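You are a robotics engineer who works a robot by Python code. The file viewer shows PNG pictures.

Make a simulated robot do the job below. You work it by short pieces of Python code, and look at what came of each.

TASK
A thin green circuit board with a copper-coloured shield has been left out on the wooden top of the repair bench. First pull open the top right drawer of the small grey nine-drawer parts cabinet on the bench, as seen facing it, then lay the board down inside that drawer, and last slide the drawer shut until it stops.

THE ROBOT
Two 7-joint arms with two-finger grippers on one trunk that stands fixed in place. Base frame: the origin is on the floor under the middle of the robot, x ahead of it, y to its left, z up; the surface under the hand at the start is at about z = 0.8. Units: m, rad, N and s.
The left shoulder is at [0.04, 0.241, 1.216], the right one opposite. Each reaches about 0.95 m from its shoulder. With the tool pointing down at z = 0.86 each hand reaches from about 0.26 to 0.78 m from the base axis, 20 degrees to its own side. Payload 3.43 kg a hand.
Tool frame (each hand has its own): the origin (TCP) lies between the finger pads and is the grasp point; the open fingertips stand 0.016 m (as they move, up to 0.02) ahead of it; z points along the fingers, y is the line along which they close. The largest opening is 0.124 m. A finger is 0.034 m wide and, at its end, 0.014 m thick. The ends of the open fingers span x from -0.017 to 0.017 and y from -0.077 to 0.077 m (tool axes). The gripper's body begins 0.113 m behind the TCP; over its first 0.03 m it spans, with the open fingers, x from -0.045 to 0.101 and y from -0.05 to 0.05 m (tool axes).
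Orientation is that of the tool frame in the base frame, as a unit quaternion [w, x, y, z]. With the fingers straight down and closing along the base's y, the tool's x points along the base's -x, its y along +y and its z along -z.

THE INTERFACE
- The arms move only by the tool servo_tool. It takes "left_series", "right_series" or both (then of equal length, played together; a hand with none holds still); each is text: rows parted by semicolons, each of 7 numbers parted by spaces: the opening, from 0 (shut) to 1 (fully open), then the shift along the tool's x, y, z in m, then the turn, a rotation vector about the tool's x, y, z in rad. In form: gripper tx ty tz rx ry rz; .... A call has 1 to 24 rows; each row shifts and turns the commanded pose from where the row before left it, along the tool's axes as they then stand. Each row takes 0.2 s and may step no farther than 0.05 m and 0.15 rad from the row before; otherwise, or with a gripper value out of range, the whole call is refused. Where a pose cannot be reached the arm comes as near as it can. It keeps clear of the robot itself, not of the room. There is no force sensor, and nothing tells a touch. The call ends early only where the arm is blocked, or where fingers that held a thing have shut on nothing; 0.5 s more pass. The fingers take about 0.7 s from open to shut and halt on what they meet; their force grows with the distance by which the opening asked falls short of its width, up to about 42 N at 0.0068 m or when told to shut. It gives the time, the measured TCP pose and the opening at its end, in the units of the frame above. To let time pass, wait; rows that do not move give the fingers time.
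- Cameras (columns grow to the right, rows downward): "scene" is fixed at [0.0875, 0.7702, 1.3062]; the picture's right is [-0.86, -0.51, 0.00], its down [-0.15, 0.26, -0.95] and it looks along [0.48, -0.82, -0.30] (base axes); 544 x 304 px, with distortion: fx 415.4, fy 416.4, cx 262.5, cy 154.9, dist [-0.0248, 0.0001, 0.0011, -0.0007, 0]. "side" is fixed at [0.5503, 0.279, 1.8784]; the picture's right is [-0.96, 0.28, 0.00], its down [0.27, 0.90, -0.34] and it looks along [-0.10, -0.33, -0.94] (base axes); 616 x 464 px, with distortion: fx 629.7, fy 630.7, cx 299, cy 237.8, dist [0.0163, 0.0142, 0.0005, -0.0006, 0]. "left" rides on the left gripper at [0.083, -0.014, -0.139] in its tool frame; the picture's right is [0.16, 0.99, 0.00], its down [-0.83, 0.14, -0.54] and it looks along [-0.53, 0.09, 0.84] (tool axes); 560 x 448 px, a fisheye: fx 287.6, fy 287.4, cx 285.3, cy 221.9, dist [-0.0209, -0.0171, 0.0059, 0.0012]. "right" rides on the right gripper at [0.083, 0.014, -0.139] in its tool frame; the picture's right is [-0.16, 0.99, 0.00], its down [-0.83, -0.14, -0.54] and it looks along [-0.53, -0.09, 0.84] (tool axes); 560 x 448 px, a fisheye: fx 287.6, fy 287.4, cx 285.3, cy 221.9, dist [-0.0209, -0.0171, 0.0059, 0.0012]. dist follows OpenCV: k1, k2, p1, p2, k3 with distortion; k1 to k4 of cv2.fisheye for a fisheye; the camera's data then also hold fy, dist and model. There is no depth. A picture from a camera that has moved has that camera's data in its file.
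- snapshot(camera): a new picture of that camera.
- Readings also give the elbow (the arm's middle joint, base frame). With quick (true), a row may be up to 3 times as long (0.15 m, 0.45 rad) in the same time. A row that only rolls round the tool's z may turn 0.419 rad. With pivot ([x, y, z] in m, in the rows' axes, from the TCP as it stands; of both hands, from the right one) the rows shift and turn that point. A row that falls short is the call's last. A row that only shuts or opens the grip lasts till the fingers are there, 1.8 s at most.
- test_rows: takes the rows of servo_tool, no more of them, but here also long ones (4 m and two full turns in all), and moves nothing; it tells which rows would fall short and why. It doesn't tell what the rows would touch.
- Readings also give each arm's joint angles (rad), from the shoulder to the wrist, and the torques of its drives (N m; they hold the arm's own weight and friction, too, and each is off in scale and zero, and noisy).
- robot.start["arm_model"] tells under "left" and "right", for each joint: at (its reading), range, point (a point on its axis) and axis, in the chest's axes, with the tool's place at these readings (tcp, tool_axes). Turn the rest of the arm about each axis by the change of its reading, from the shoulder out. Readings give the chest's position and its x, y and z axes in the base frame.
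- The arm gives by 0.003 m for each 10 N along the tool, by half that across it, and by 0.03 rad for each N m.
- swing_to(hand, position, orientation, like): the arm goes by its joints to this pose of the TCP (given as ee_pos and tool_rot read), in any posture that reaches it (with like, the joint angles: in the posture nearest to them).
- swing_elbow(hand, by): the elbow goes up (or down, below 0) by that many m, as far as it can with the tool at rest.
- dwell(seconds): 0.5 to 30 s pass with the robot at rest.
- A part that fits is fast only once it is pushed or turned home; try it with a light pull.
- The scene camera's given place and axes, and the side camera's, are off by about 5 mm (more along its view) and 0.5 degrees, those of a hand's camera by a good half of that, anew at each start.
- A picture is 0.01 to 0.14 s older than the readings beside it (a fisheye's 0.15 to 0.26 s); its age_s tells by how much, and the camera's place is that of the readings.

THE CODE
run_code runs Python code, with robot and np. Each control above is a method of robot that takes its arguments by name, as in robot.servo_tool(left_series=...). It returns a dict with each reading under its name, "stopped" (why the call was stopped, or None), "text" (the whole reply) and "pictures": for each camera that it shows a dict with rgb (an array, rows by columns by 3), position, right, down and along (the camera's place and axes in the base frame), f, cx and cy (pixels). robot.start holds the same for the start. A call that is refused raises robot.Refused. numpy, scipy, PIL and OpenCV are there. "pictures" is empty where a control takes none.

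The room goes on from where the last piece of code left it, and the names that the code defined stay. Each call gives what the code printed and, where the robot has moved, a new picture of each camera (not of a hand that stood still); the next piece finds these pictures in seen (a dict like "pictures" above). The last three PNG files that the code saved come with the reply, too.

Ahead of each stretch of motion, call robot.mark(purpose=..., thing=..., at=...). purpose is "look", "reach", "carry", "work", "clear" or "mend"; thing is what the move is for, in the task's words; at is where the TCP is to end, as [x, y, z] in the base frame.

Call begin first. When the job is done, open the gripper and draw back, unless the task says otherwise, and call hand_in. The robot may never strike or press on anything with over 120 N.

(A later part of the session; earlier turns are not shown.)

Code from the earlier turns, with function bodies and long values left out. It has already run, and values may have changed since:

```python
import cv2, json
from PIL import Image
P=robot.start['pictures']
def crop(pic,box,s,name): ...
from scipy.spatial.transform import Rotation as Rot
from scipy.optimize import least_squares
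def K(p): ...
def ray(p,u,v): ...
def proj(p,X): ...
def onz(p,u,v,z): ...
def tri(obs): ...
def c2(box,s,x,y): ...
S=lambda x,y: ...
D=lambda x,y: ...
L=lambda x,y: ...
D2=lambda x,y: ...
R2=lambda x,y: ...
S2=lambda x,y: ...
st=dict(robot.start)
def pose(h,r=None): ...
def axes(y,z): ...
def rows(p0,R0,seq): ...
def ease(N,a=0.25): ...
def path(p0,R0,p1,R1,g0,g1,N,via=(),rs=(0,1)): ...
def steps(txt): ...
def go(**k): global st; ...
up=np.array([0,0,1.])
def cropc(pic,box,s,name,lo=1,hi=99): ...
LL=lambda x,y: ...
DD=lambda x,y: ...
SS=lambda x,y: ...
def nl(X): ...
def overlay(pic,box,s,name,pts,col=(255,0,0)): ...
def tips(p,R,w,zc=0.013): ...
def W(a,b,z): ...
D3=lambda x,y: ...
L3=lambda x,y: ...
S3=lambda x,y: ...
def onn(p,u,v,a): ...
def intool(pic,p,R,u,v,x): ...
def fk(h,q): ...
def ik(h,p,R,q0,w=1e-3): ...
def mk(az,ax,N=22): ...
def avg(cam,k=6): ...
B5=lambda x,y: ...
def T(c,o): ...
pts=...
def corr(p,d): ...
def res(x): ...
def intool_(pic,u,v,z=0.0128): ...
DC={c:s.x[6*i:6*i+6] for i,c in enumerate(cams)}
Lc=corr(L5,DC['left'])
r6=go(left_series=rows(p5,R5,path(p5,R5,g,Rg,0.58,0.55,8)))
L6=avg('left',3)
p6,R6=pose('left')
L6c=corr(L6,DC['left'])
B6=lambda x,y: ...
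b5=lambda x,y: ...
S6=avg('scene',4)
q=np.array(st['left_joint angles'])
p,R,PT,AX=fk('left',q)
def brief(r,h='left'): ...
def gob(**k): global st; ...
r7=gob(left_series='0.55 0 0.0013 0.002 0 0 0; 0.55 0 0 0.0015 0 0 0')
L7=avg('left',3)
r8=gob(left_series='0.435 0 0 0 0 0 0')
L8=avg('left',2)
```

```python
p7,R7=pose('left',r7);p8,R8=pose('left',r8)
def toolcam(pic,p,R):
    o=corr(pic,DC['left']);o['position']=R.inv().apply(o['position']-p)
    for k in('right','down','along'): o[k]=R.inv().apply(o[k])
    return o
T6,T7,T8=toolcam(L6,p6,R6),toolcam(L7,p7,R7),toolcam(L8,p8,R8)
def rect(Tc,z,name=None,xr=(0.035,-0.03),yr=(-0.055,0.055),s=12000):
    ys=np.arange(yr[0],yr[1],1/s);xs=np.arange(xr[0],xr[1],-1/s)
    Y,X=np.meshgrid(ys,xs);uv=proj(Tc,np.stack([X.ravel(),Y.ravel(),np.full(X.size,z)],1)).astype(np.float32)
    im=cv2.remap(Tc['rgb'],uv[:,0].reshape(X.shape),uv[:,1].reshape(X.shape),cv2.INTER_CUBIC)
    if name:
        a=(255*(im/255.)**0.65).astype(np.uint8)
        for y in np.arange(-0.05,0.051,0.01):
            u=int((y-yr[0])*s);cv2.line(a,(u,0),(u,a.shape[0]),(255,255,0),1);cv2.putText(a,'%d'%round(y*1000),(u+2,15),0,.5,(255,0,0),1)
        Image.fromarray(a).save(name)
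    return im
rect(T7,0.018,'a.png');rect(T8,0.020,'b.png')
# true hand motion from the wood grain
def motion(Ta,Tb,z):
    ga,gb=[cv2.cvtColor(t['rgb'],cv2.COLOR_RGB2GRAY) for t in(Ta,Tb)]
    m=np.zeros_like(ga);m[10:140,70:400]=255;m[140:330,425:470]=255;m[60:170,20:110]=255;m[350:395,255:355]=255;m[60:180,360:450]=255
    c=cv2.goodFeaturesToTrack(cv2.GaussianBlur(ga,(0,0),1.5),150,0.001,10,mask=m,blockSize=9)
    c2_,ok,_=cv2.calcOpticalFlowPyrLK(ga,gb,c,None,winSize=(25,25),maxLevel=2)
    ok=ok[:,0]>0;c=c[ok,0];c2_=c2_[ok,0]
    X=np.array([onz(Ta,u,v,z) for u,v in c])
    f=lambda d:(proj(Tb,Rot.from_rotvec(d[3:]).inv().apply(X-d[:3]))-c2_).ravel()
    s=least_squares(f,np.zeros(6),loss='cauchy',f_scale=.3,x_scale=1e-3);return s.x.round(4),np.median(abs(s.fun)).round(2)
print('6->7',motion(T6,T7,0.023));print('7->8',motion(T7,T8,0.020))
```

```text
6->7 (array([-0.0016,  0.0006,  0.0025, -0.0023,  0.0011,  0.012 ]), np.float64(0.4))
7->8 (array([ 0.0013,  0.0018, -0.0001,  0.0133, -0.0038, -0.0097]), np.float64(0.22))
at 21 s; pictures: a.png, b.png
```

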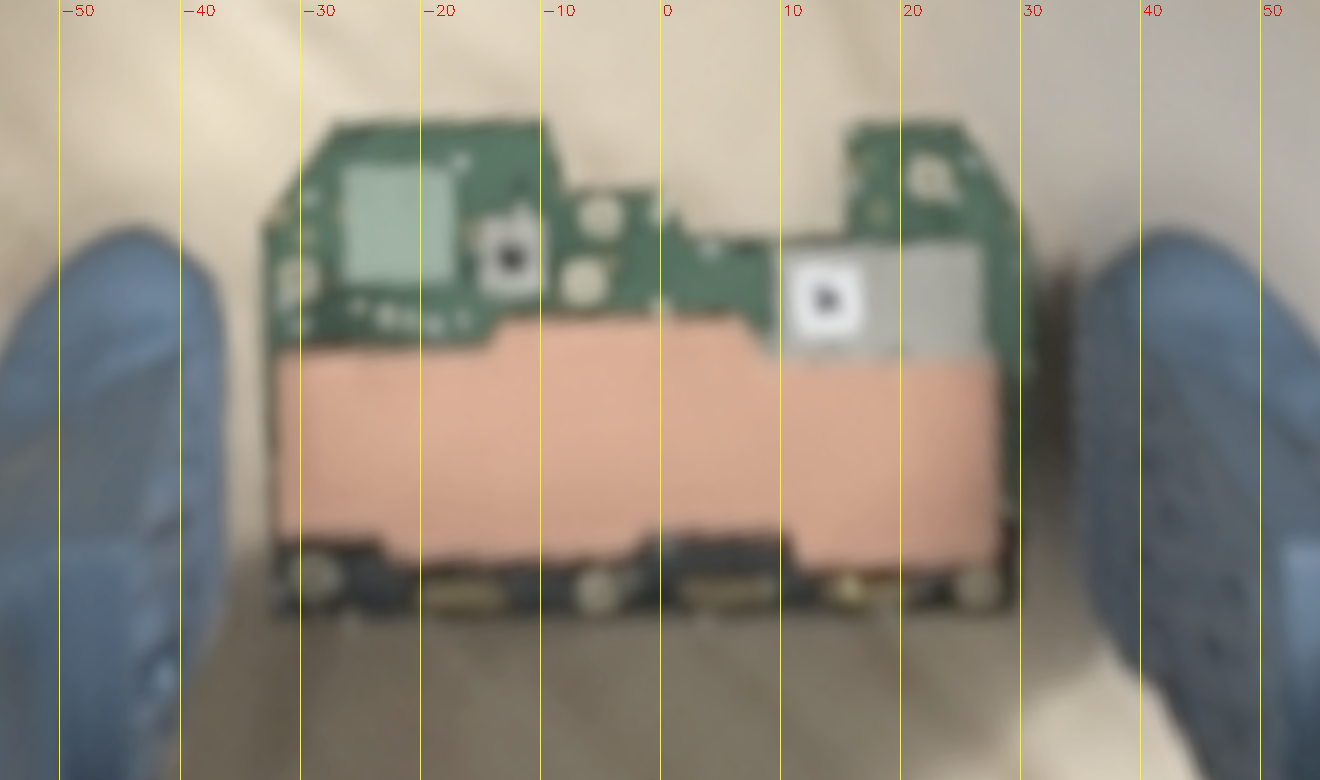

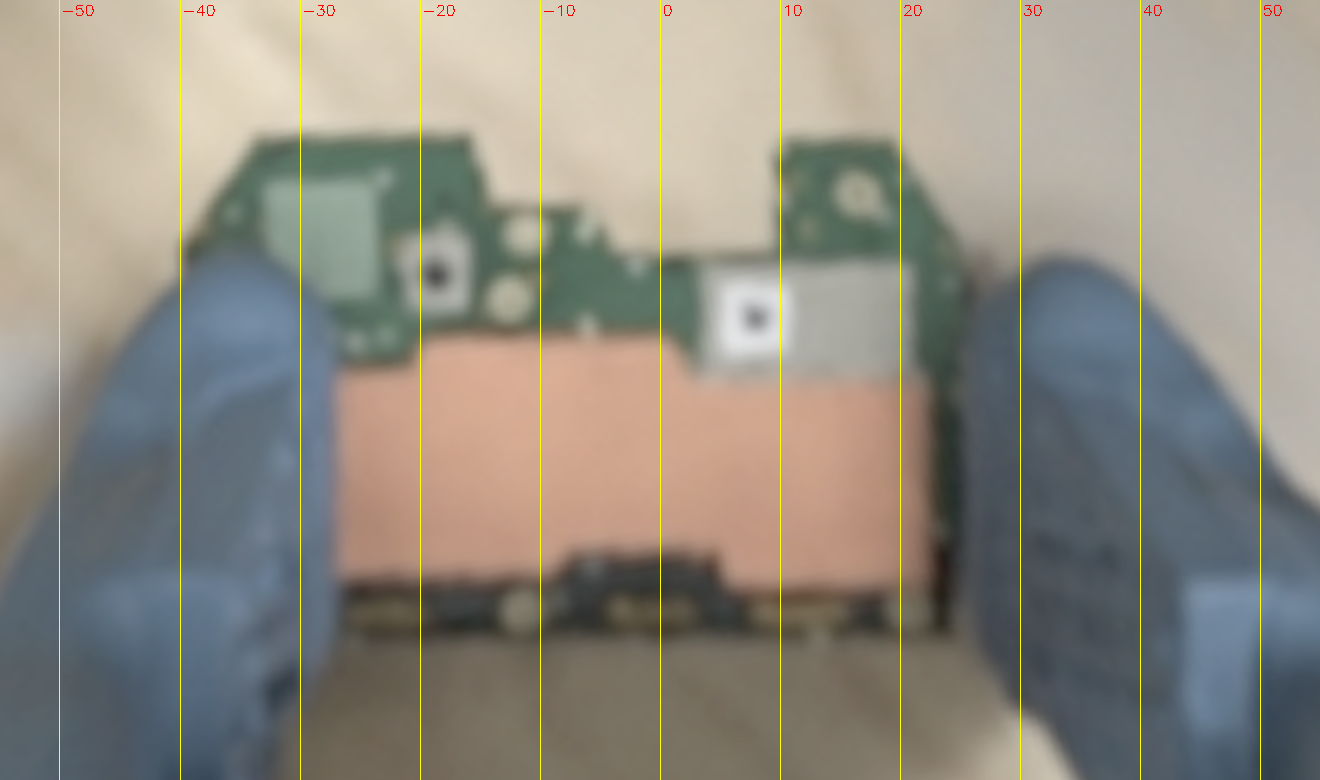

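```python
x=robot.snapshot(camera='left');print(x['text'])
def gam(pic,box,s,name,g=0.5):
    a=pic['rgb'][box[1]:box[3],box[0]:box[2]]/255.
    Image.fromarray(np.clip(cv2.resize(255*a**g,None,fx=s,fy=s,interpolation=cv2.INTER_CUBIC),0,255).astype(np.uint8)).save(name)
gam(avg('left',4),(120,140,260,290),7,'a.png')
gam(avg('side',3),(300,170,370,245),13,'b.png',0.7)
gam(avg('right',3),(370,30,450,110),12,'c.png',0.8)
```

```text
taken
at 21 s; pictures: a.png, b.png, c.png
```

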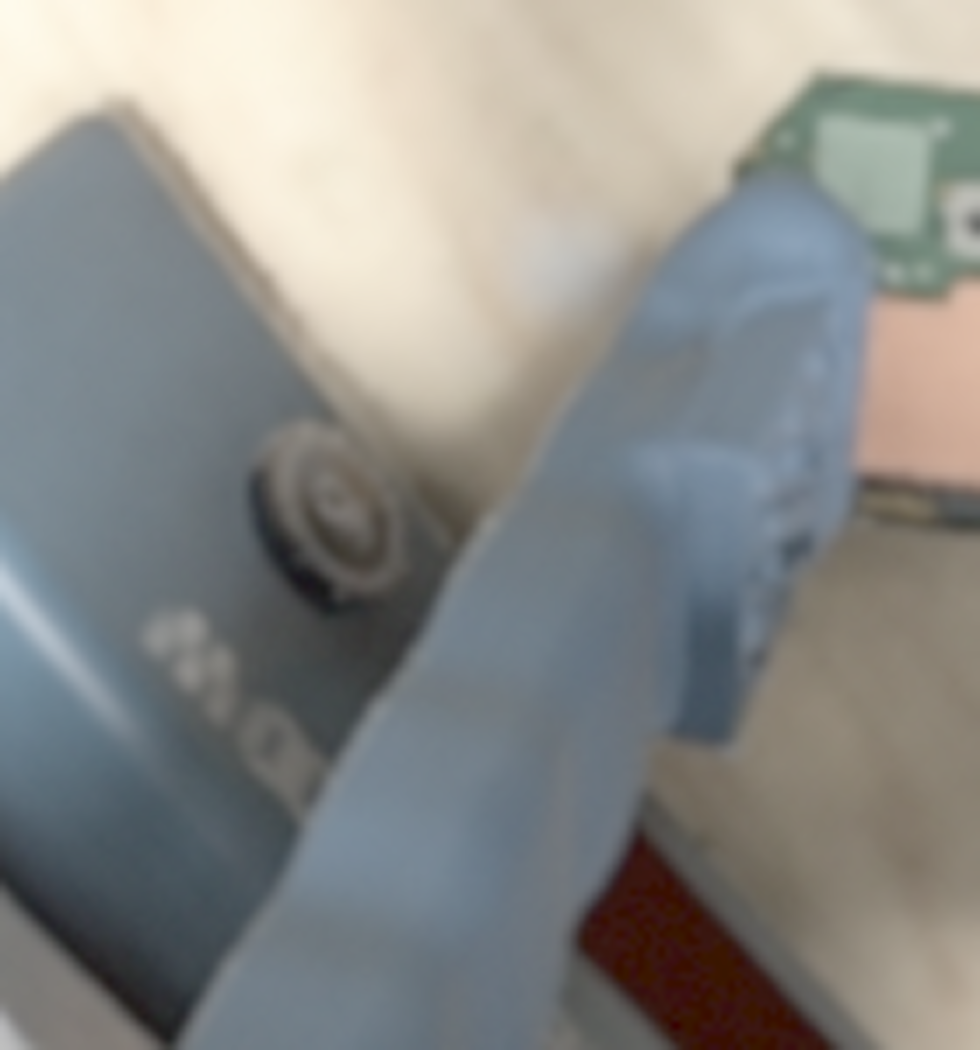

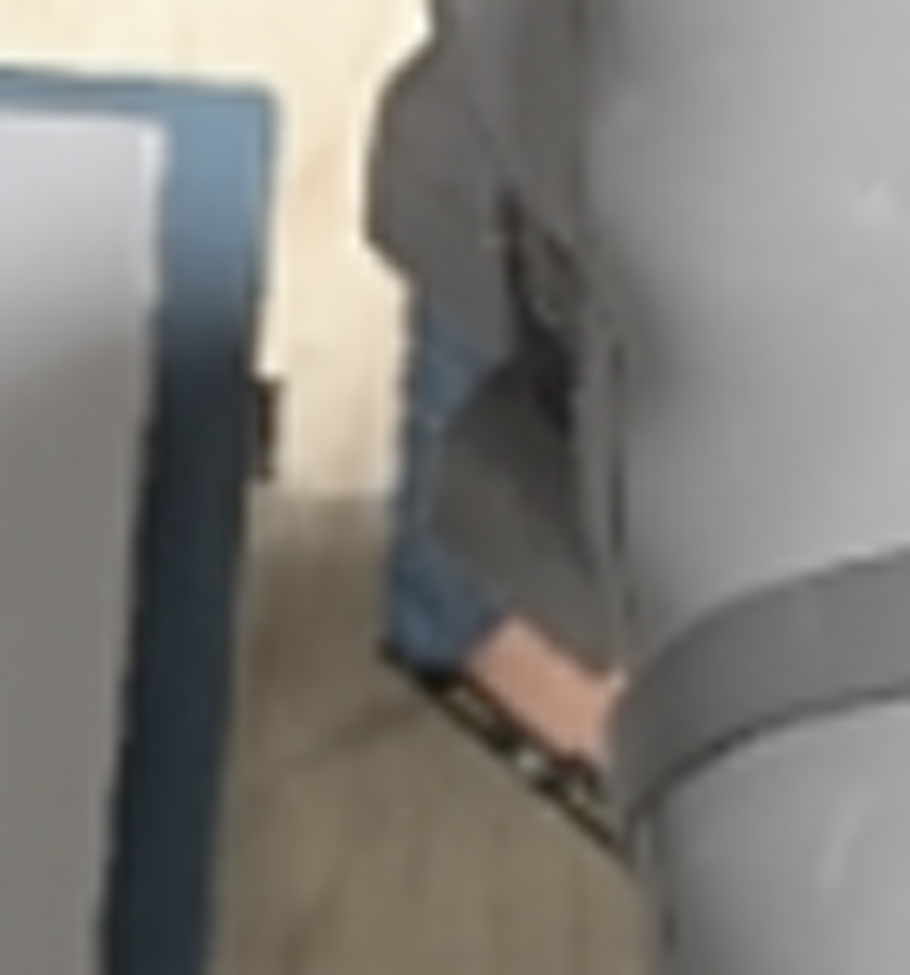

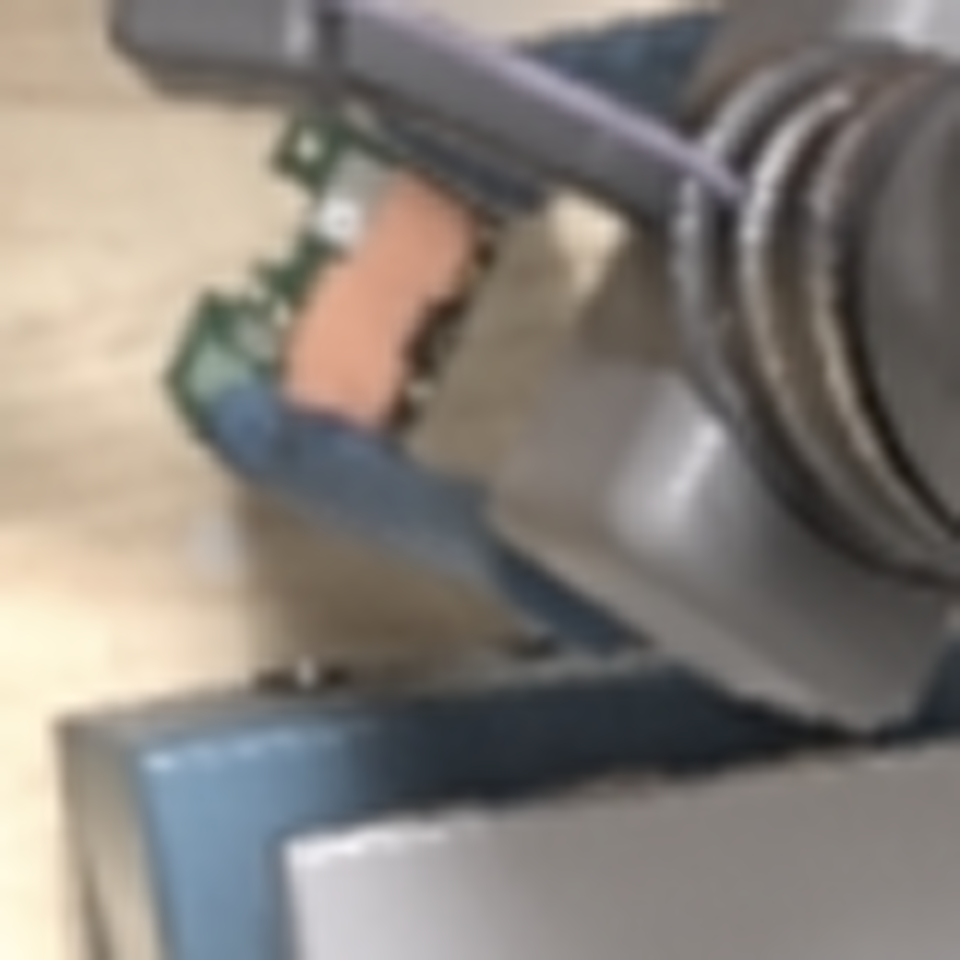

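```python
robot.mark(purpose='mend',thing='green circuit board',at=(p8+R8.apply([0.001,-0.0065,0.0015])).tolist())
r9=gob(left_series='0.435 0 0 -0.005 0 0 0; 0.55 0 0 -0.002 0 0 0; 0.55 0.001 -0.0025 0 0 0 0; 0.55 0.001 -0.0025 0.001 0 0 0; 0.55 0 0 0.0035 0 0 0; 0.55 0 0 0.0025 0 0 0')
L9=avg('left',2);T9=toolcam(L9,*pose('left'));rect(T9,0.018,'a.png');print(motion(T7,T9,0.02))
```

```text
22.3 None [0.345, -0.0964, 0.8213] [0.001, -0.255, 0.967, -0.005] w 0.0679 tq [14.0, -2.61, 6.94, 2.76, 0.07, -0.33, -0.11]
(array([ 0.0019, -0.0035, -0.0007,  0.0144, -0.0058, -0.0113]), np.float64(0.76))
at 22 s; pictures: scene, left, side, a.png
```

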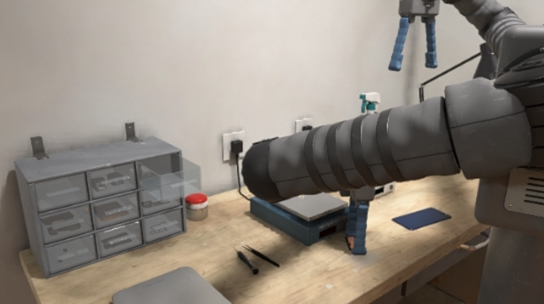

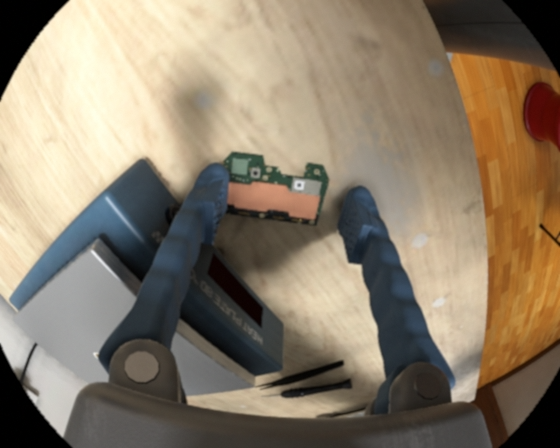

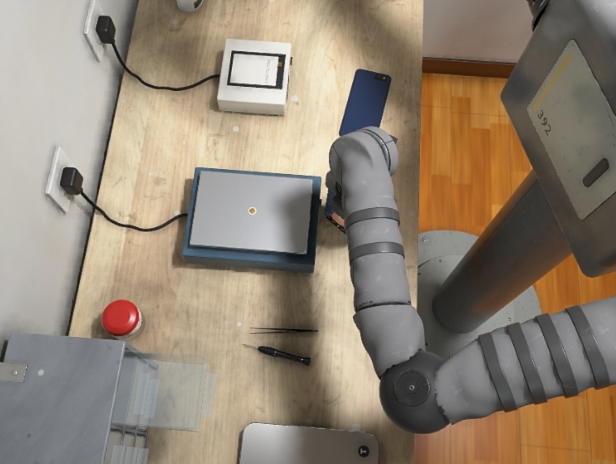

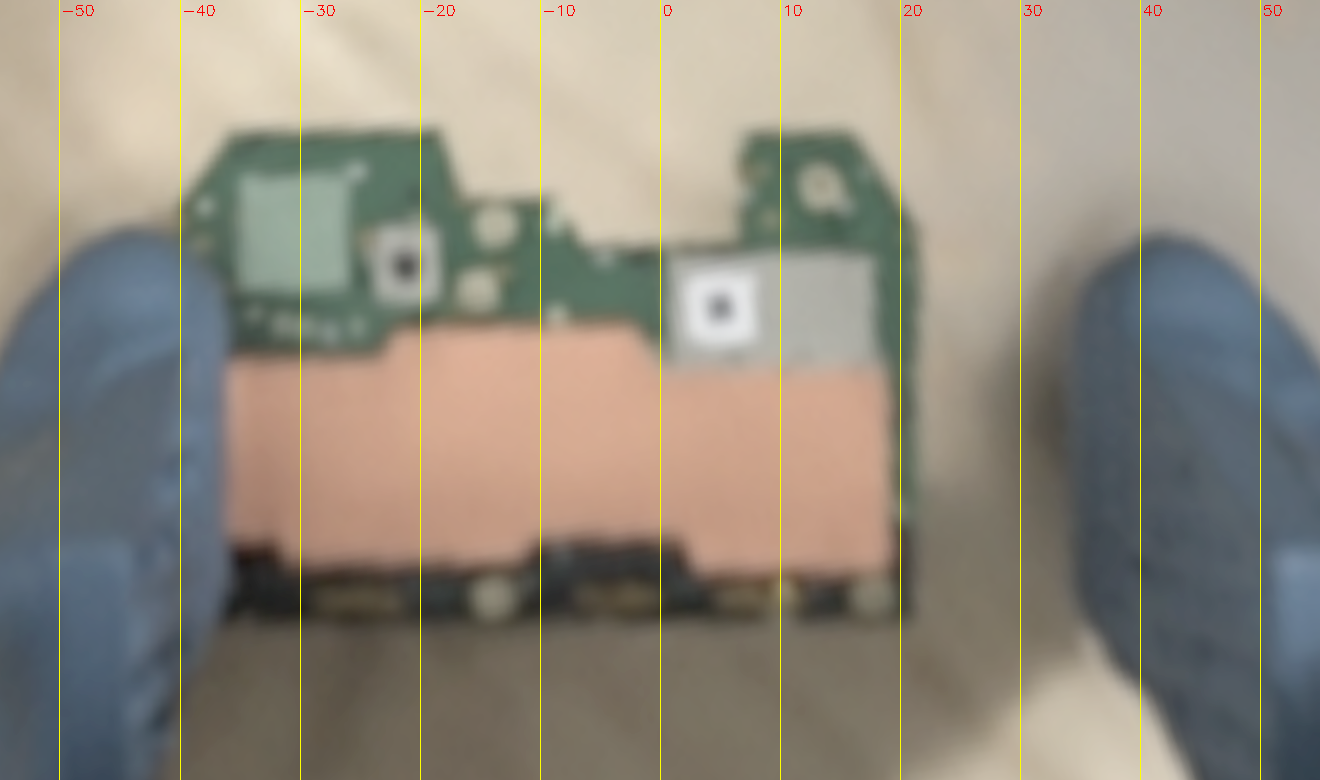

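```python
p9,R9=pose('left')
robot.mark(purpose='mend',thing='green circuit board',at=(p9+R9.apply([0.004,0.02,-0.007])).tolist())
r10=gob(left_series='0.55 0.0008 0.004 0 0 0 0; 0.55 0.0012 0.006 0 0 0 0; 0.55 0.0012 0.006 0 0 0 0; 0.55 0.0008 0.004 0 0 0 0; 0.55 0 0 -0.005 0 0 0; 0.55 0 0 -0.005 0 0 0')
L10=avg('left',2);T10=toolcam(L10,*pose('left'));rect(T10,0.026,'a.png')
```

```text
23.9 None [0.3321, -0.0813, 0.8268] [0.0, -0.253, 0.967, -0.001] w 0.0679 tq [17.56, -3.36, 9.28, 3.66, 0.38, 0.18, -0.19]
at 24 s; pictures: scene, left, side, a.png
```

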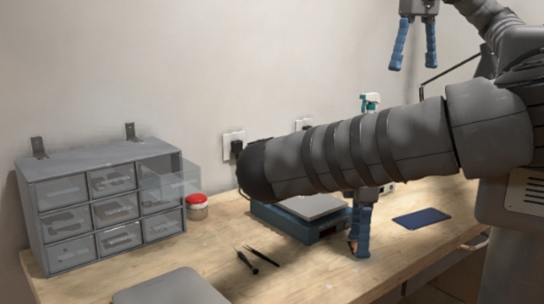

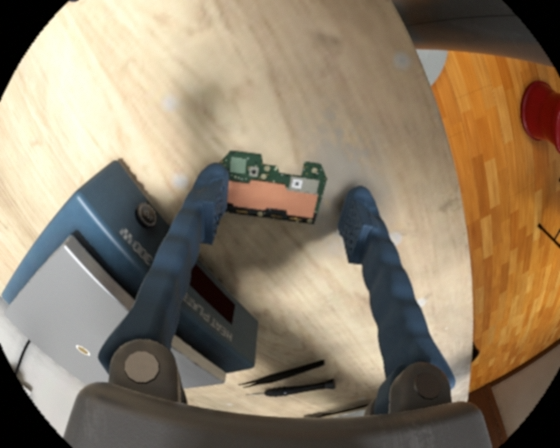

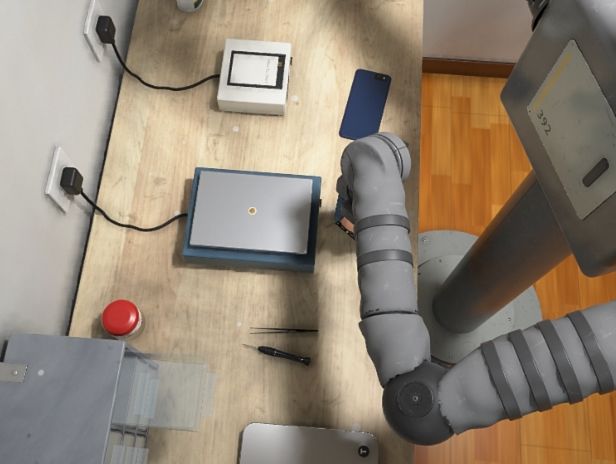

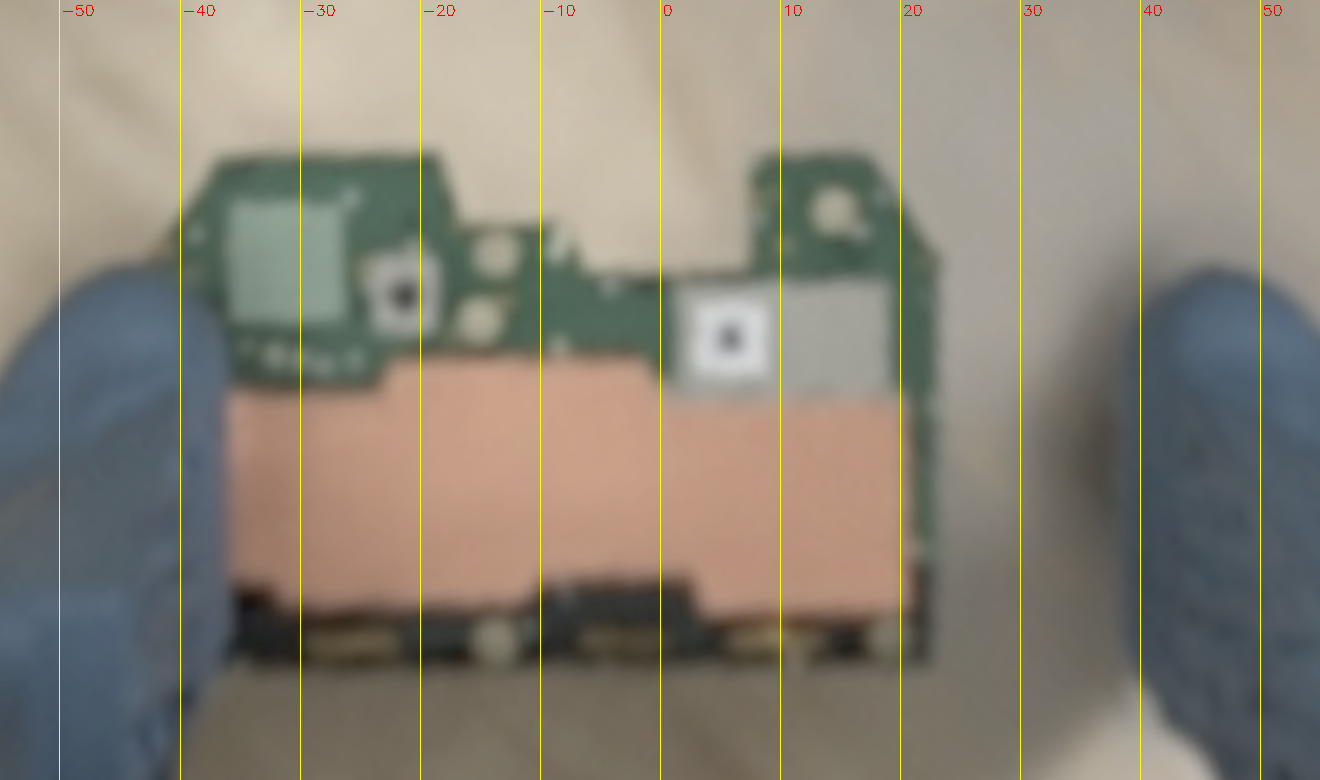

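```python
p10,R10=pose('left')
L10=avg('left',3);T10=toolcam(L10,p10,R10)
def align(Ta,Tb,z,d0,mask):
    hp=lambda t:(lambda g:cv2.GaussianBlur(g,(0,0),1.2)/cv2.GaussianBlur(g,(0,0),6)-1)(cv2.cvtColor(t['rgb'],cv2.COLOR_RGB2GRAY).astype(np.float32)+10)
    from scipy.ndimage import map_coordinates
    ga,gb=hp(Ta),hp(Tb);v,u=np.nonzero(mask);k=(u%2==0)&(v%2==0);u,v=u[k],v[k]
    nn=cv2.fisheye.undistortPoints(np.stack([u,v],1)[None].astype(float),K(Ta),np.array(Ta['dist']))[0]
    d=nn[:,:1]*Ta['right']+nn[:,1:]*Ta['down']+Ta['along'];X=Ta['position']+d*((z-Ta['position'][2])/d[:,2:])
    def f(x):
        uv=proj(Tb,Rot.from_rotvec(x[3:]).inv().apply(X-x[:3]));return map_coordinates(gb.astype(float),uv[:,::-1].T,order=1,mode='nearest')-ga[v,u]
    s=least_squares(f,np.array(d0,float),loss='cauchy',f_scale=.02,x_scale=1e-3);return s.x.round(4),(np.std(s.fun)/np.std(ga[v,u])).round(2)
mw=np.zeros((448,560),bool);mw[20:140,130:380]=1;mw[140:330,430:450]=1;mw[240:335,290:340]=1;mw[60:150,60:130]=1
for nm,Tt,rr in [('6',T6,r6),('8',T8,r8),('9',T9,r9),('10',T10,r10)]:
    p,R=pose('left',rr);d0=np.r_[R7.inv().apply(p-p7),(R7.inv()*R).as_rotvec()]
    print(nm,'read',d0.round(4),'seen',align(T7,Tt,0.02,d0,mw))
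gam(L10,(175,140,395,280),6,'a.png',0.7)
gam(avg('scene',3),(335,225,385,270),18,'b.png',0.7)
```

```text
6 read [-0.0003 -0.0023 -0.0012 -0.0063  0.0004 -0.0019] seen (array([ 0.0015, -0.0009, -0.0027, -0.0004,  0.0027, -0.0102]), np.float64(0.25))
8 read [ 0.0003  0.0018 -0.0017  0.0107 -0.0014 -0.0082] seen (array([ 0.0014,  0.002 , -0.    ,  0.0148, -0.0045, -0.0104]), np.float64(0.99))
9 read [ 0.0008 -0.0048 -0.0008  0.0107 -0.0014 -0.0082] seen (array([ 0.0018, -0.0039, -0.0008,  0.0119, -0.0063, -0.0124]), np.float64(0.56))
10 read [ 0.0047  0.0146 -0.0063  0.0024 -0.0014 -0.0044] seen (array([ 0.0047,  0.0151, -0.0024,  0.0111, -0.0003, -0.0025]), np.float64(1.75))
at 24 s; pictures: a.png, b.png
```

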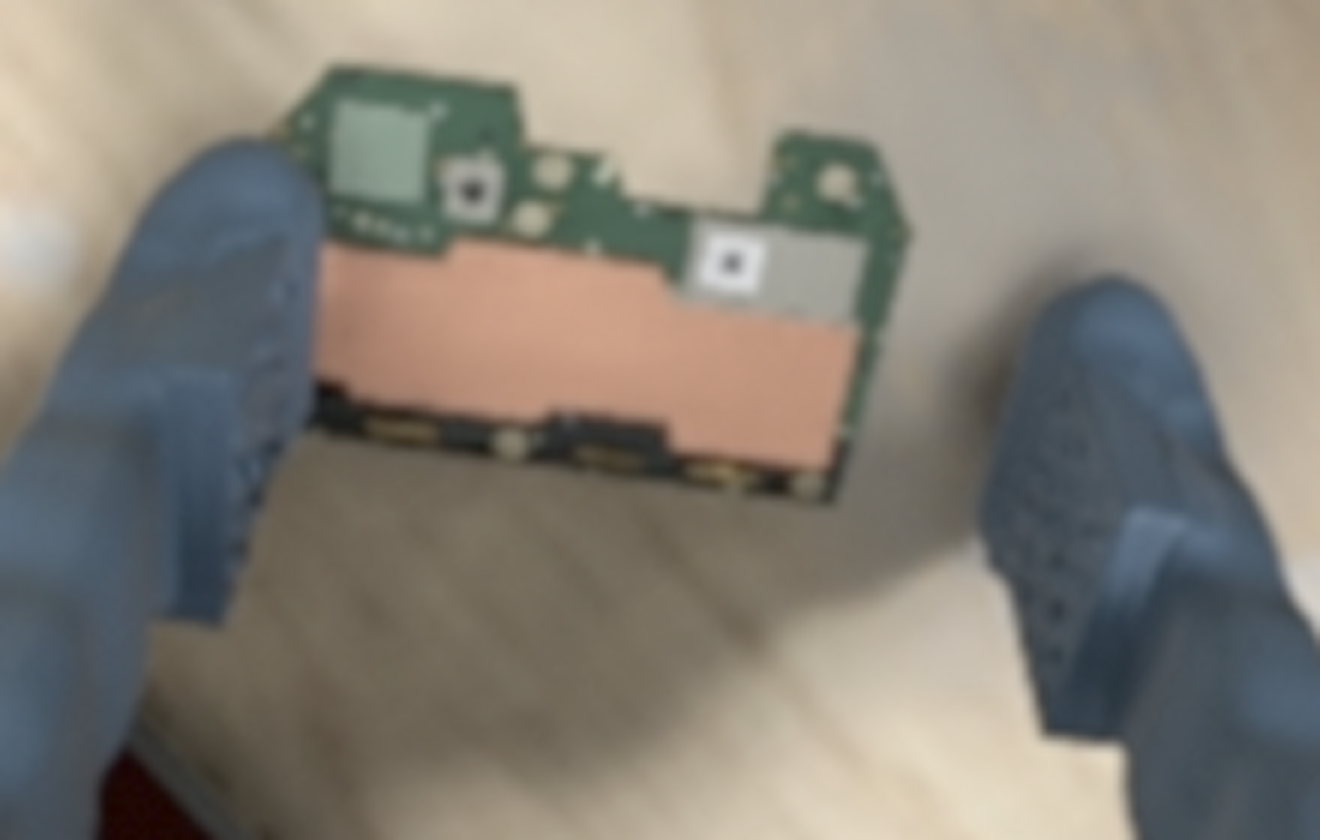

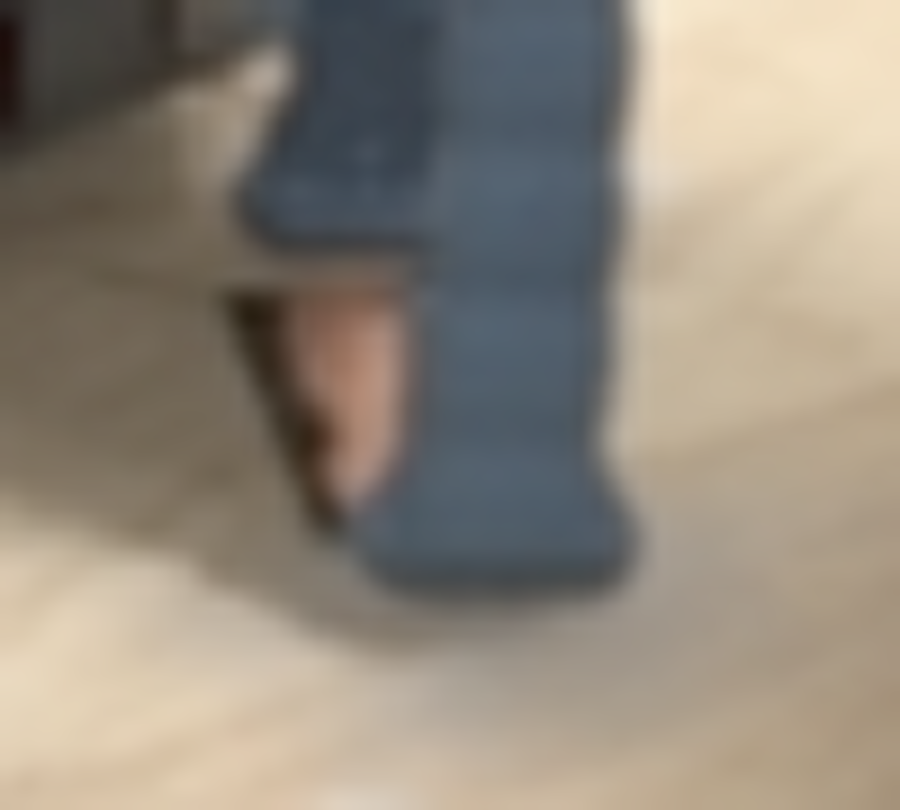

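```python
robot.mark(purpose='mend',thing='green circuit board',at=(p10+R10.apply([0.001,-0.0098,0.0065])).tolist())
r11=gob(left_series='0.55 0.0005 -0.004 -0.0015 0 0 0; 0.55 0.0005 -0.0045 0 0 0 0; 0.55 0 -0.0013 0.001 0 0 0; 0.55 0 0 0.004 0 0 0; 0.55 0 0 0.004 0 0 0; 0.55 0 0 0.0022 0 0 0')
L11=avg('left',2);T11=toolcam(L11,*pose('left'));rect(T11,0.018,'a.png')
gam(avg('scene',3),(335,225,385,270),18,'b.png',0.7)
```

```text
25.5 None [0.3356, -0.0901, 0.8199] [0.0, -0.253, 0.967, 0.0] w 0.0679 tq [15.9, -3.27, 7.64, 3.74, 0.27, -0.1, -0.14]
at 26 s; pictures: scene, left, side, a.png, b.png
```

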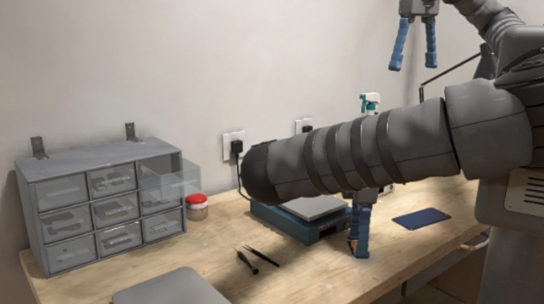

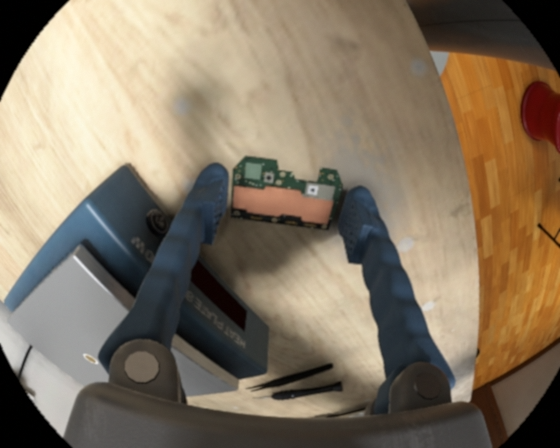

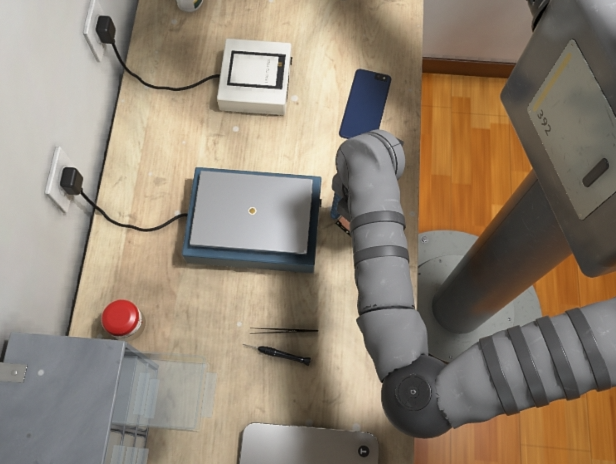

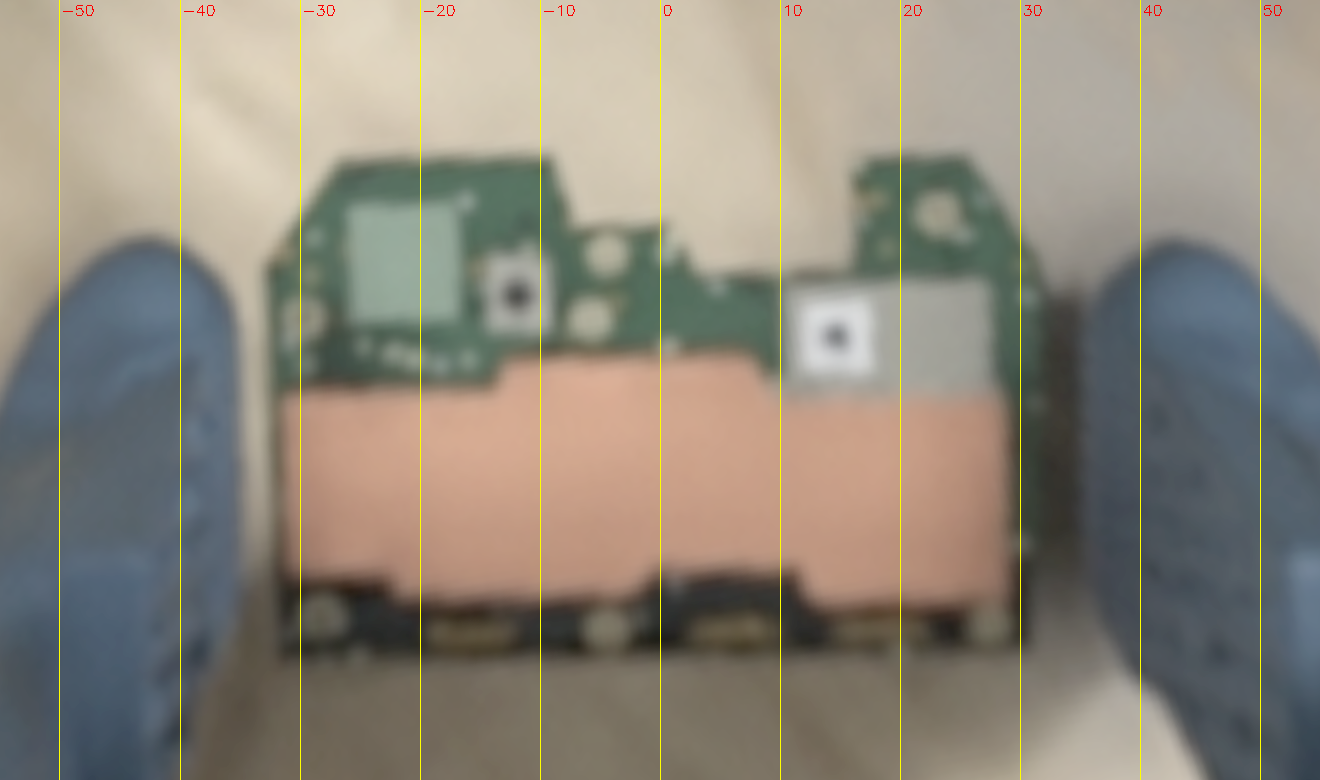

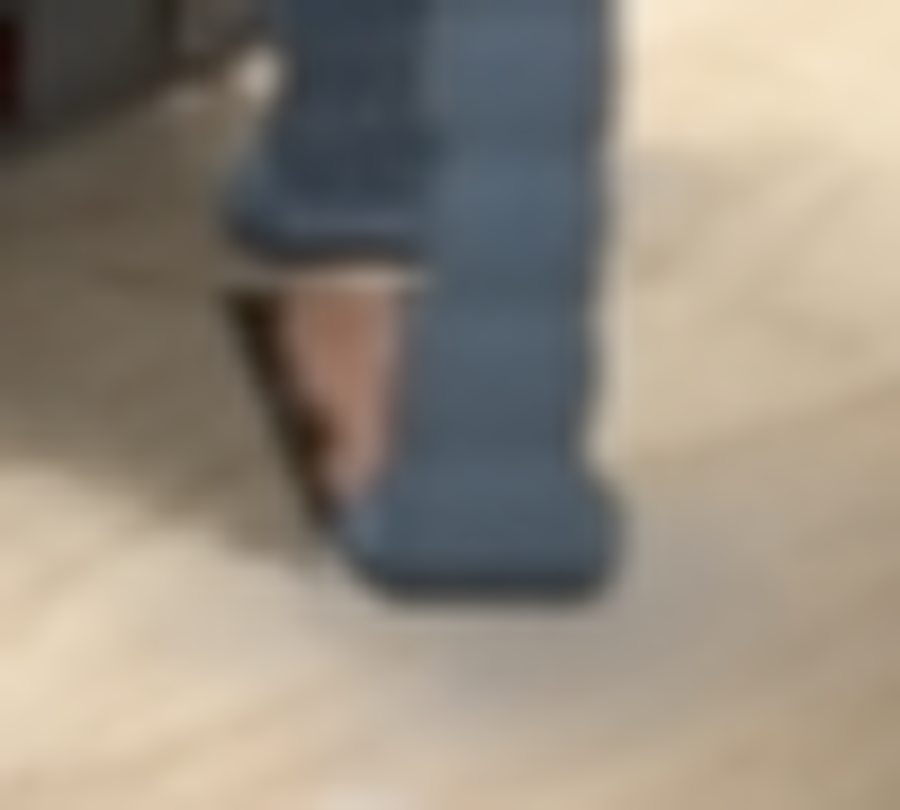

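```python
robot.mark(purpose='reach',thing='green circuit board',at=pose('left')[0].tolist())
r12=gob(left_series='0.492 0 0 0 0 0 0')
T0=dict(P['left']);T0.update(position=np.mean([t['position'] for t in(T6,T7,T8,T9,T10,T11)],0))
for k in('right','down','along'): T0[k]=np.mean([t[k] for t in(T6,T7,T8,T9,T10,T11)],0)
def TC(pic): return {**T0,'rgb':pic['rgb']}
L12=avg('left',2);rect(TC(L12),0.018,'a.png')
gam(avg('scene',3),(335,225,385,270),18,'b.png',0.7)
```

```text
26.3 None [0.3357, -0.0903, 0.8201] [0.0, -0.253, 0.967, -0.002] w 0.0587 tq [15.21, -3.18, 7.52, 2.86, 0.44, 0.26, -0.11]
at 26 s; pictures: scene, left, side, a.png, b.png
```

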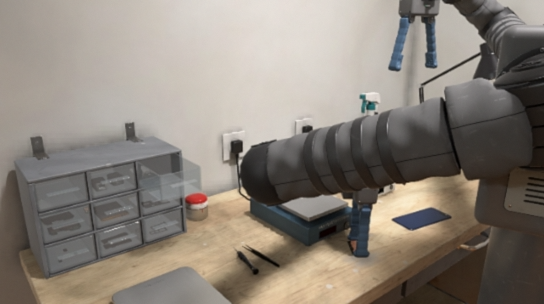

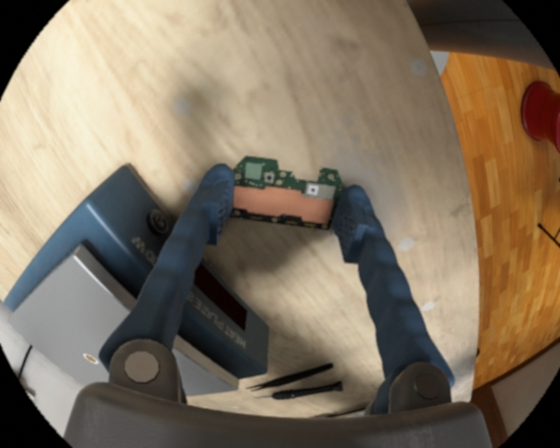

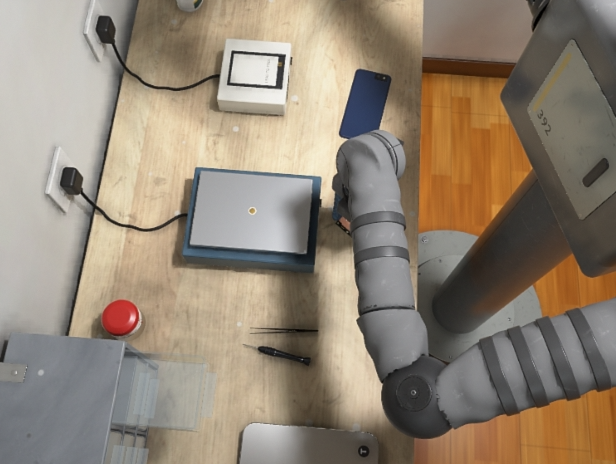

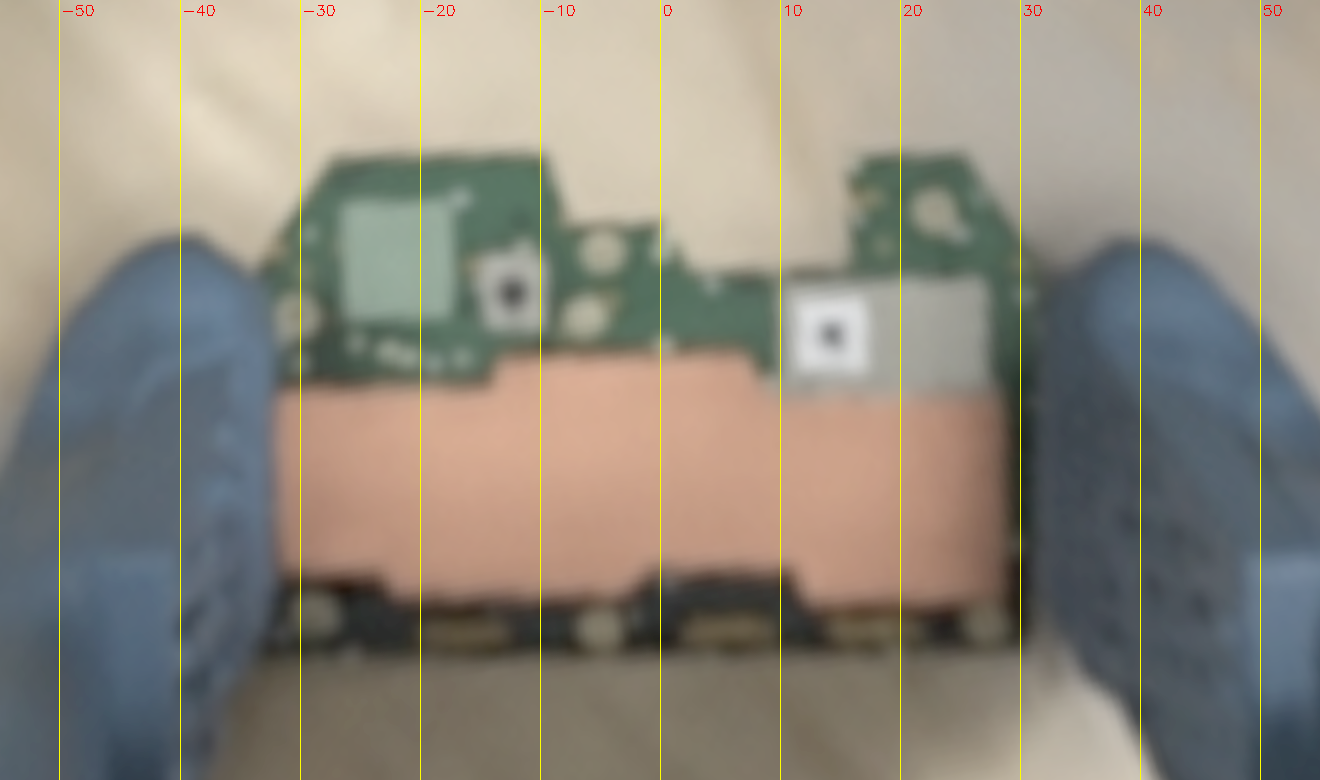

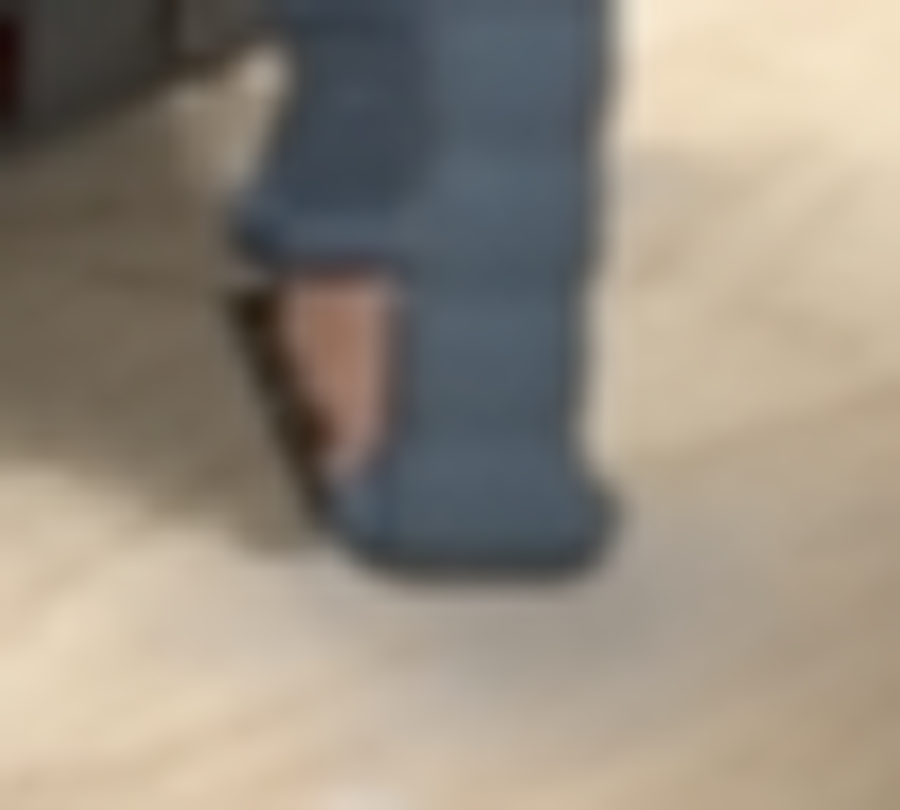

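```python
mb=np.zeros((448,560),bool);mb[160:222,245:325]=1
print('board',align(TC(L11),TC(L12),0.018,np.zeros(6),mb))
print('bench',align(TC(L11),TC(L12),0.02,np.zeros(6),mw))
def shift(a,b,box):
    ga,gb=[cv2.cvtColor(t['rgb'],cv2.COLOR_RGB2GRAY) for t in(a,b)]
    c=np.array([[[(box[0]+box[2])/2,(box[1]+box[3])/2]]],np.float32)
    d,_,_=cv2.calcOpticalFlowPyrLK(ga,gb,c,None,winSize=(box[2]-box[0],box[3]-box[1]),maxLevel=1);return (d-c)[0,0].round(2)
for nm,b in dict(white=(302,180,324,200),chip=(243,160,280,188),spot=(170,95,195,118),spot2=(395,233,420,256),heater=(120,230,165,270)).items(): print(nm,shift(L11,L12,b))
```

```text
board (array([ 0.0001, -0.0002, -0.0002, -0.0062, -0.001 , -0.0034]), np.float64(0.07))
bench (array([ 0.0001,  0.    , -0.0002,  0.0011, -0.0038, -0.0011]), np.float64(0.37))
white [ 0.14 -0.12]
chip [ 0.26 -0.08]
spot [ 1.32 -0.08]
spot2 [-3.53 -0.39]
heater [2.13 1.6 ]
at 26 s; pictures: none, as the robot has not moved
```

```python
p12,R12=pose('left')
robot.mark(purpose='carry',thing='green circuit board',at=(p12+[0,0,0.012]).tolist())
r13=gob(left_series='0.492 0 0 -0.002 0 0 0; 0.492 0 0 -0.004 0 0 0; 0.492 0 0 -0.005 0 0 0; 0.492 0 0 -0.004 0 0 0')
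L13=avg('left',2);rect(TC(L13),0.018,'a.png')
gam(avg('scene',3),(335,225,385,270),18,'b.png',0.7)
```

```text
27.7 None [0.3344, -0.0886, 0.8333] [-0.001, -0.254, 0.967, 0.001] w 0.0615 tq [17.58, -3.47, 9.36, 3.47, 0.39, 0.11, -0.17]
at 28 s; pictures: scene, left, side, a.png, b.png
```

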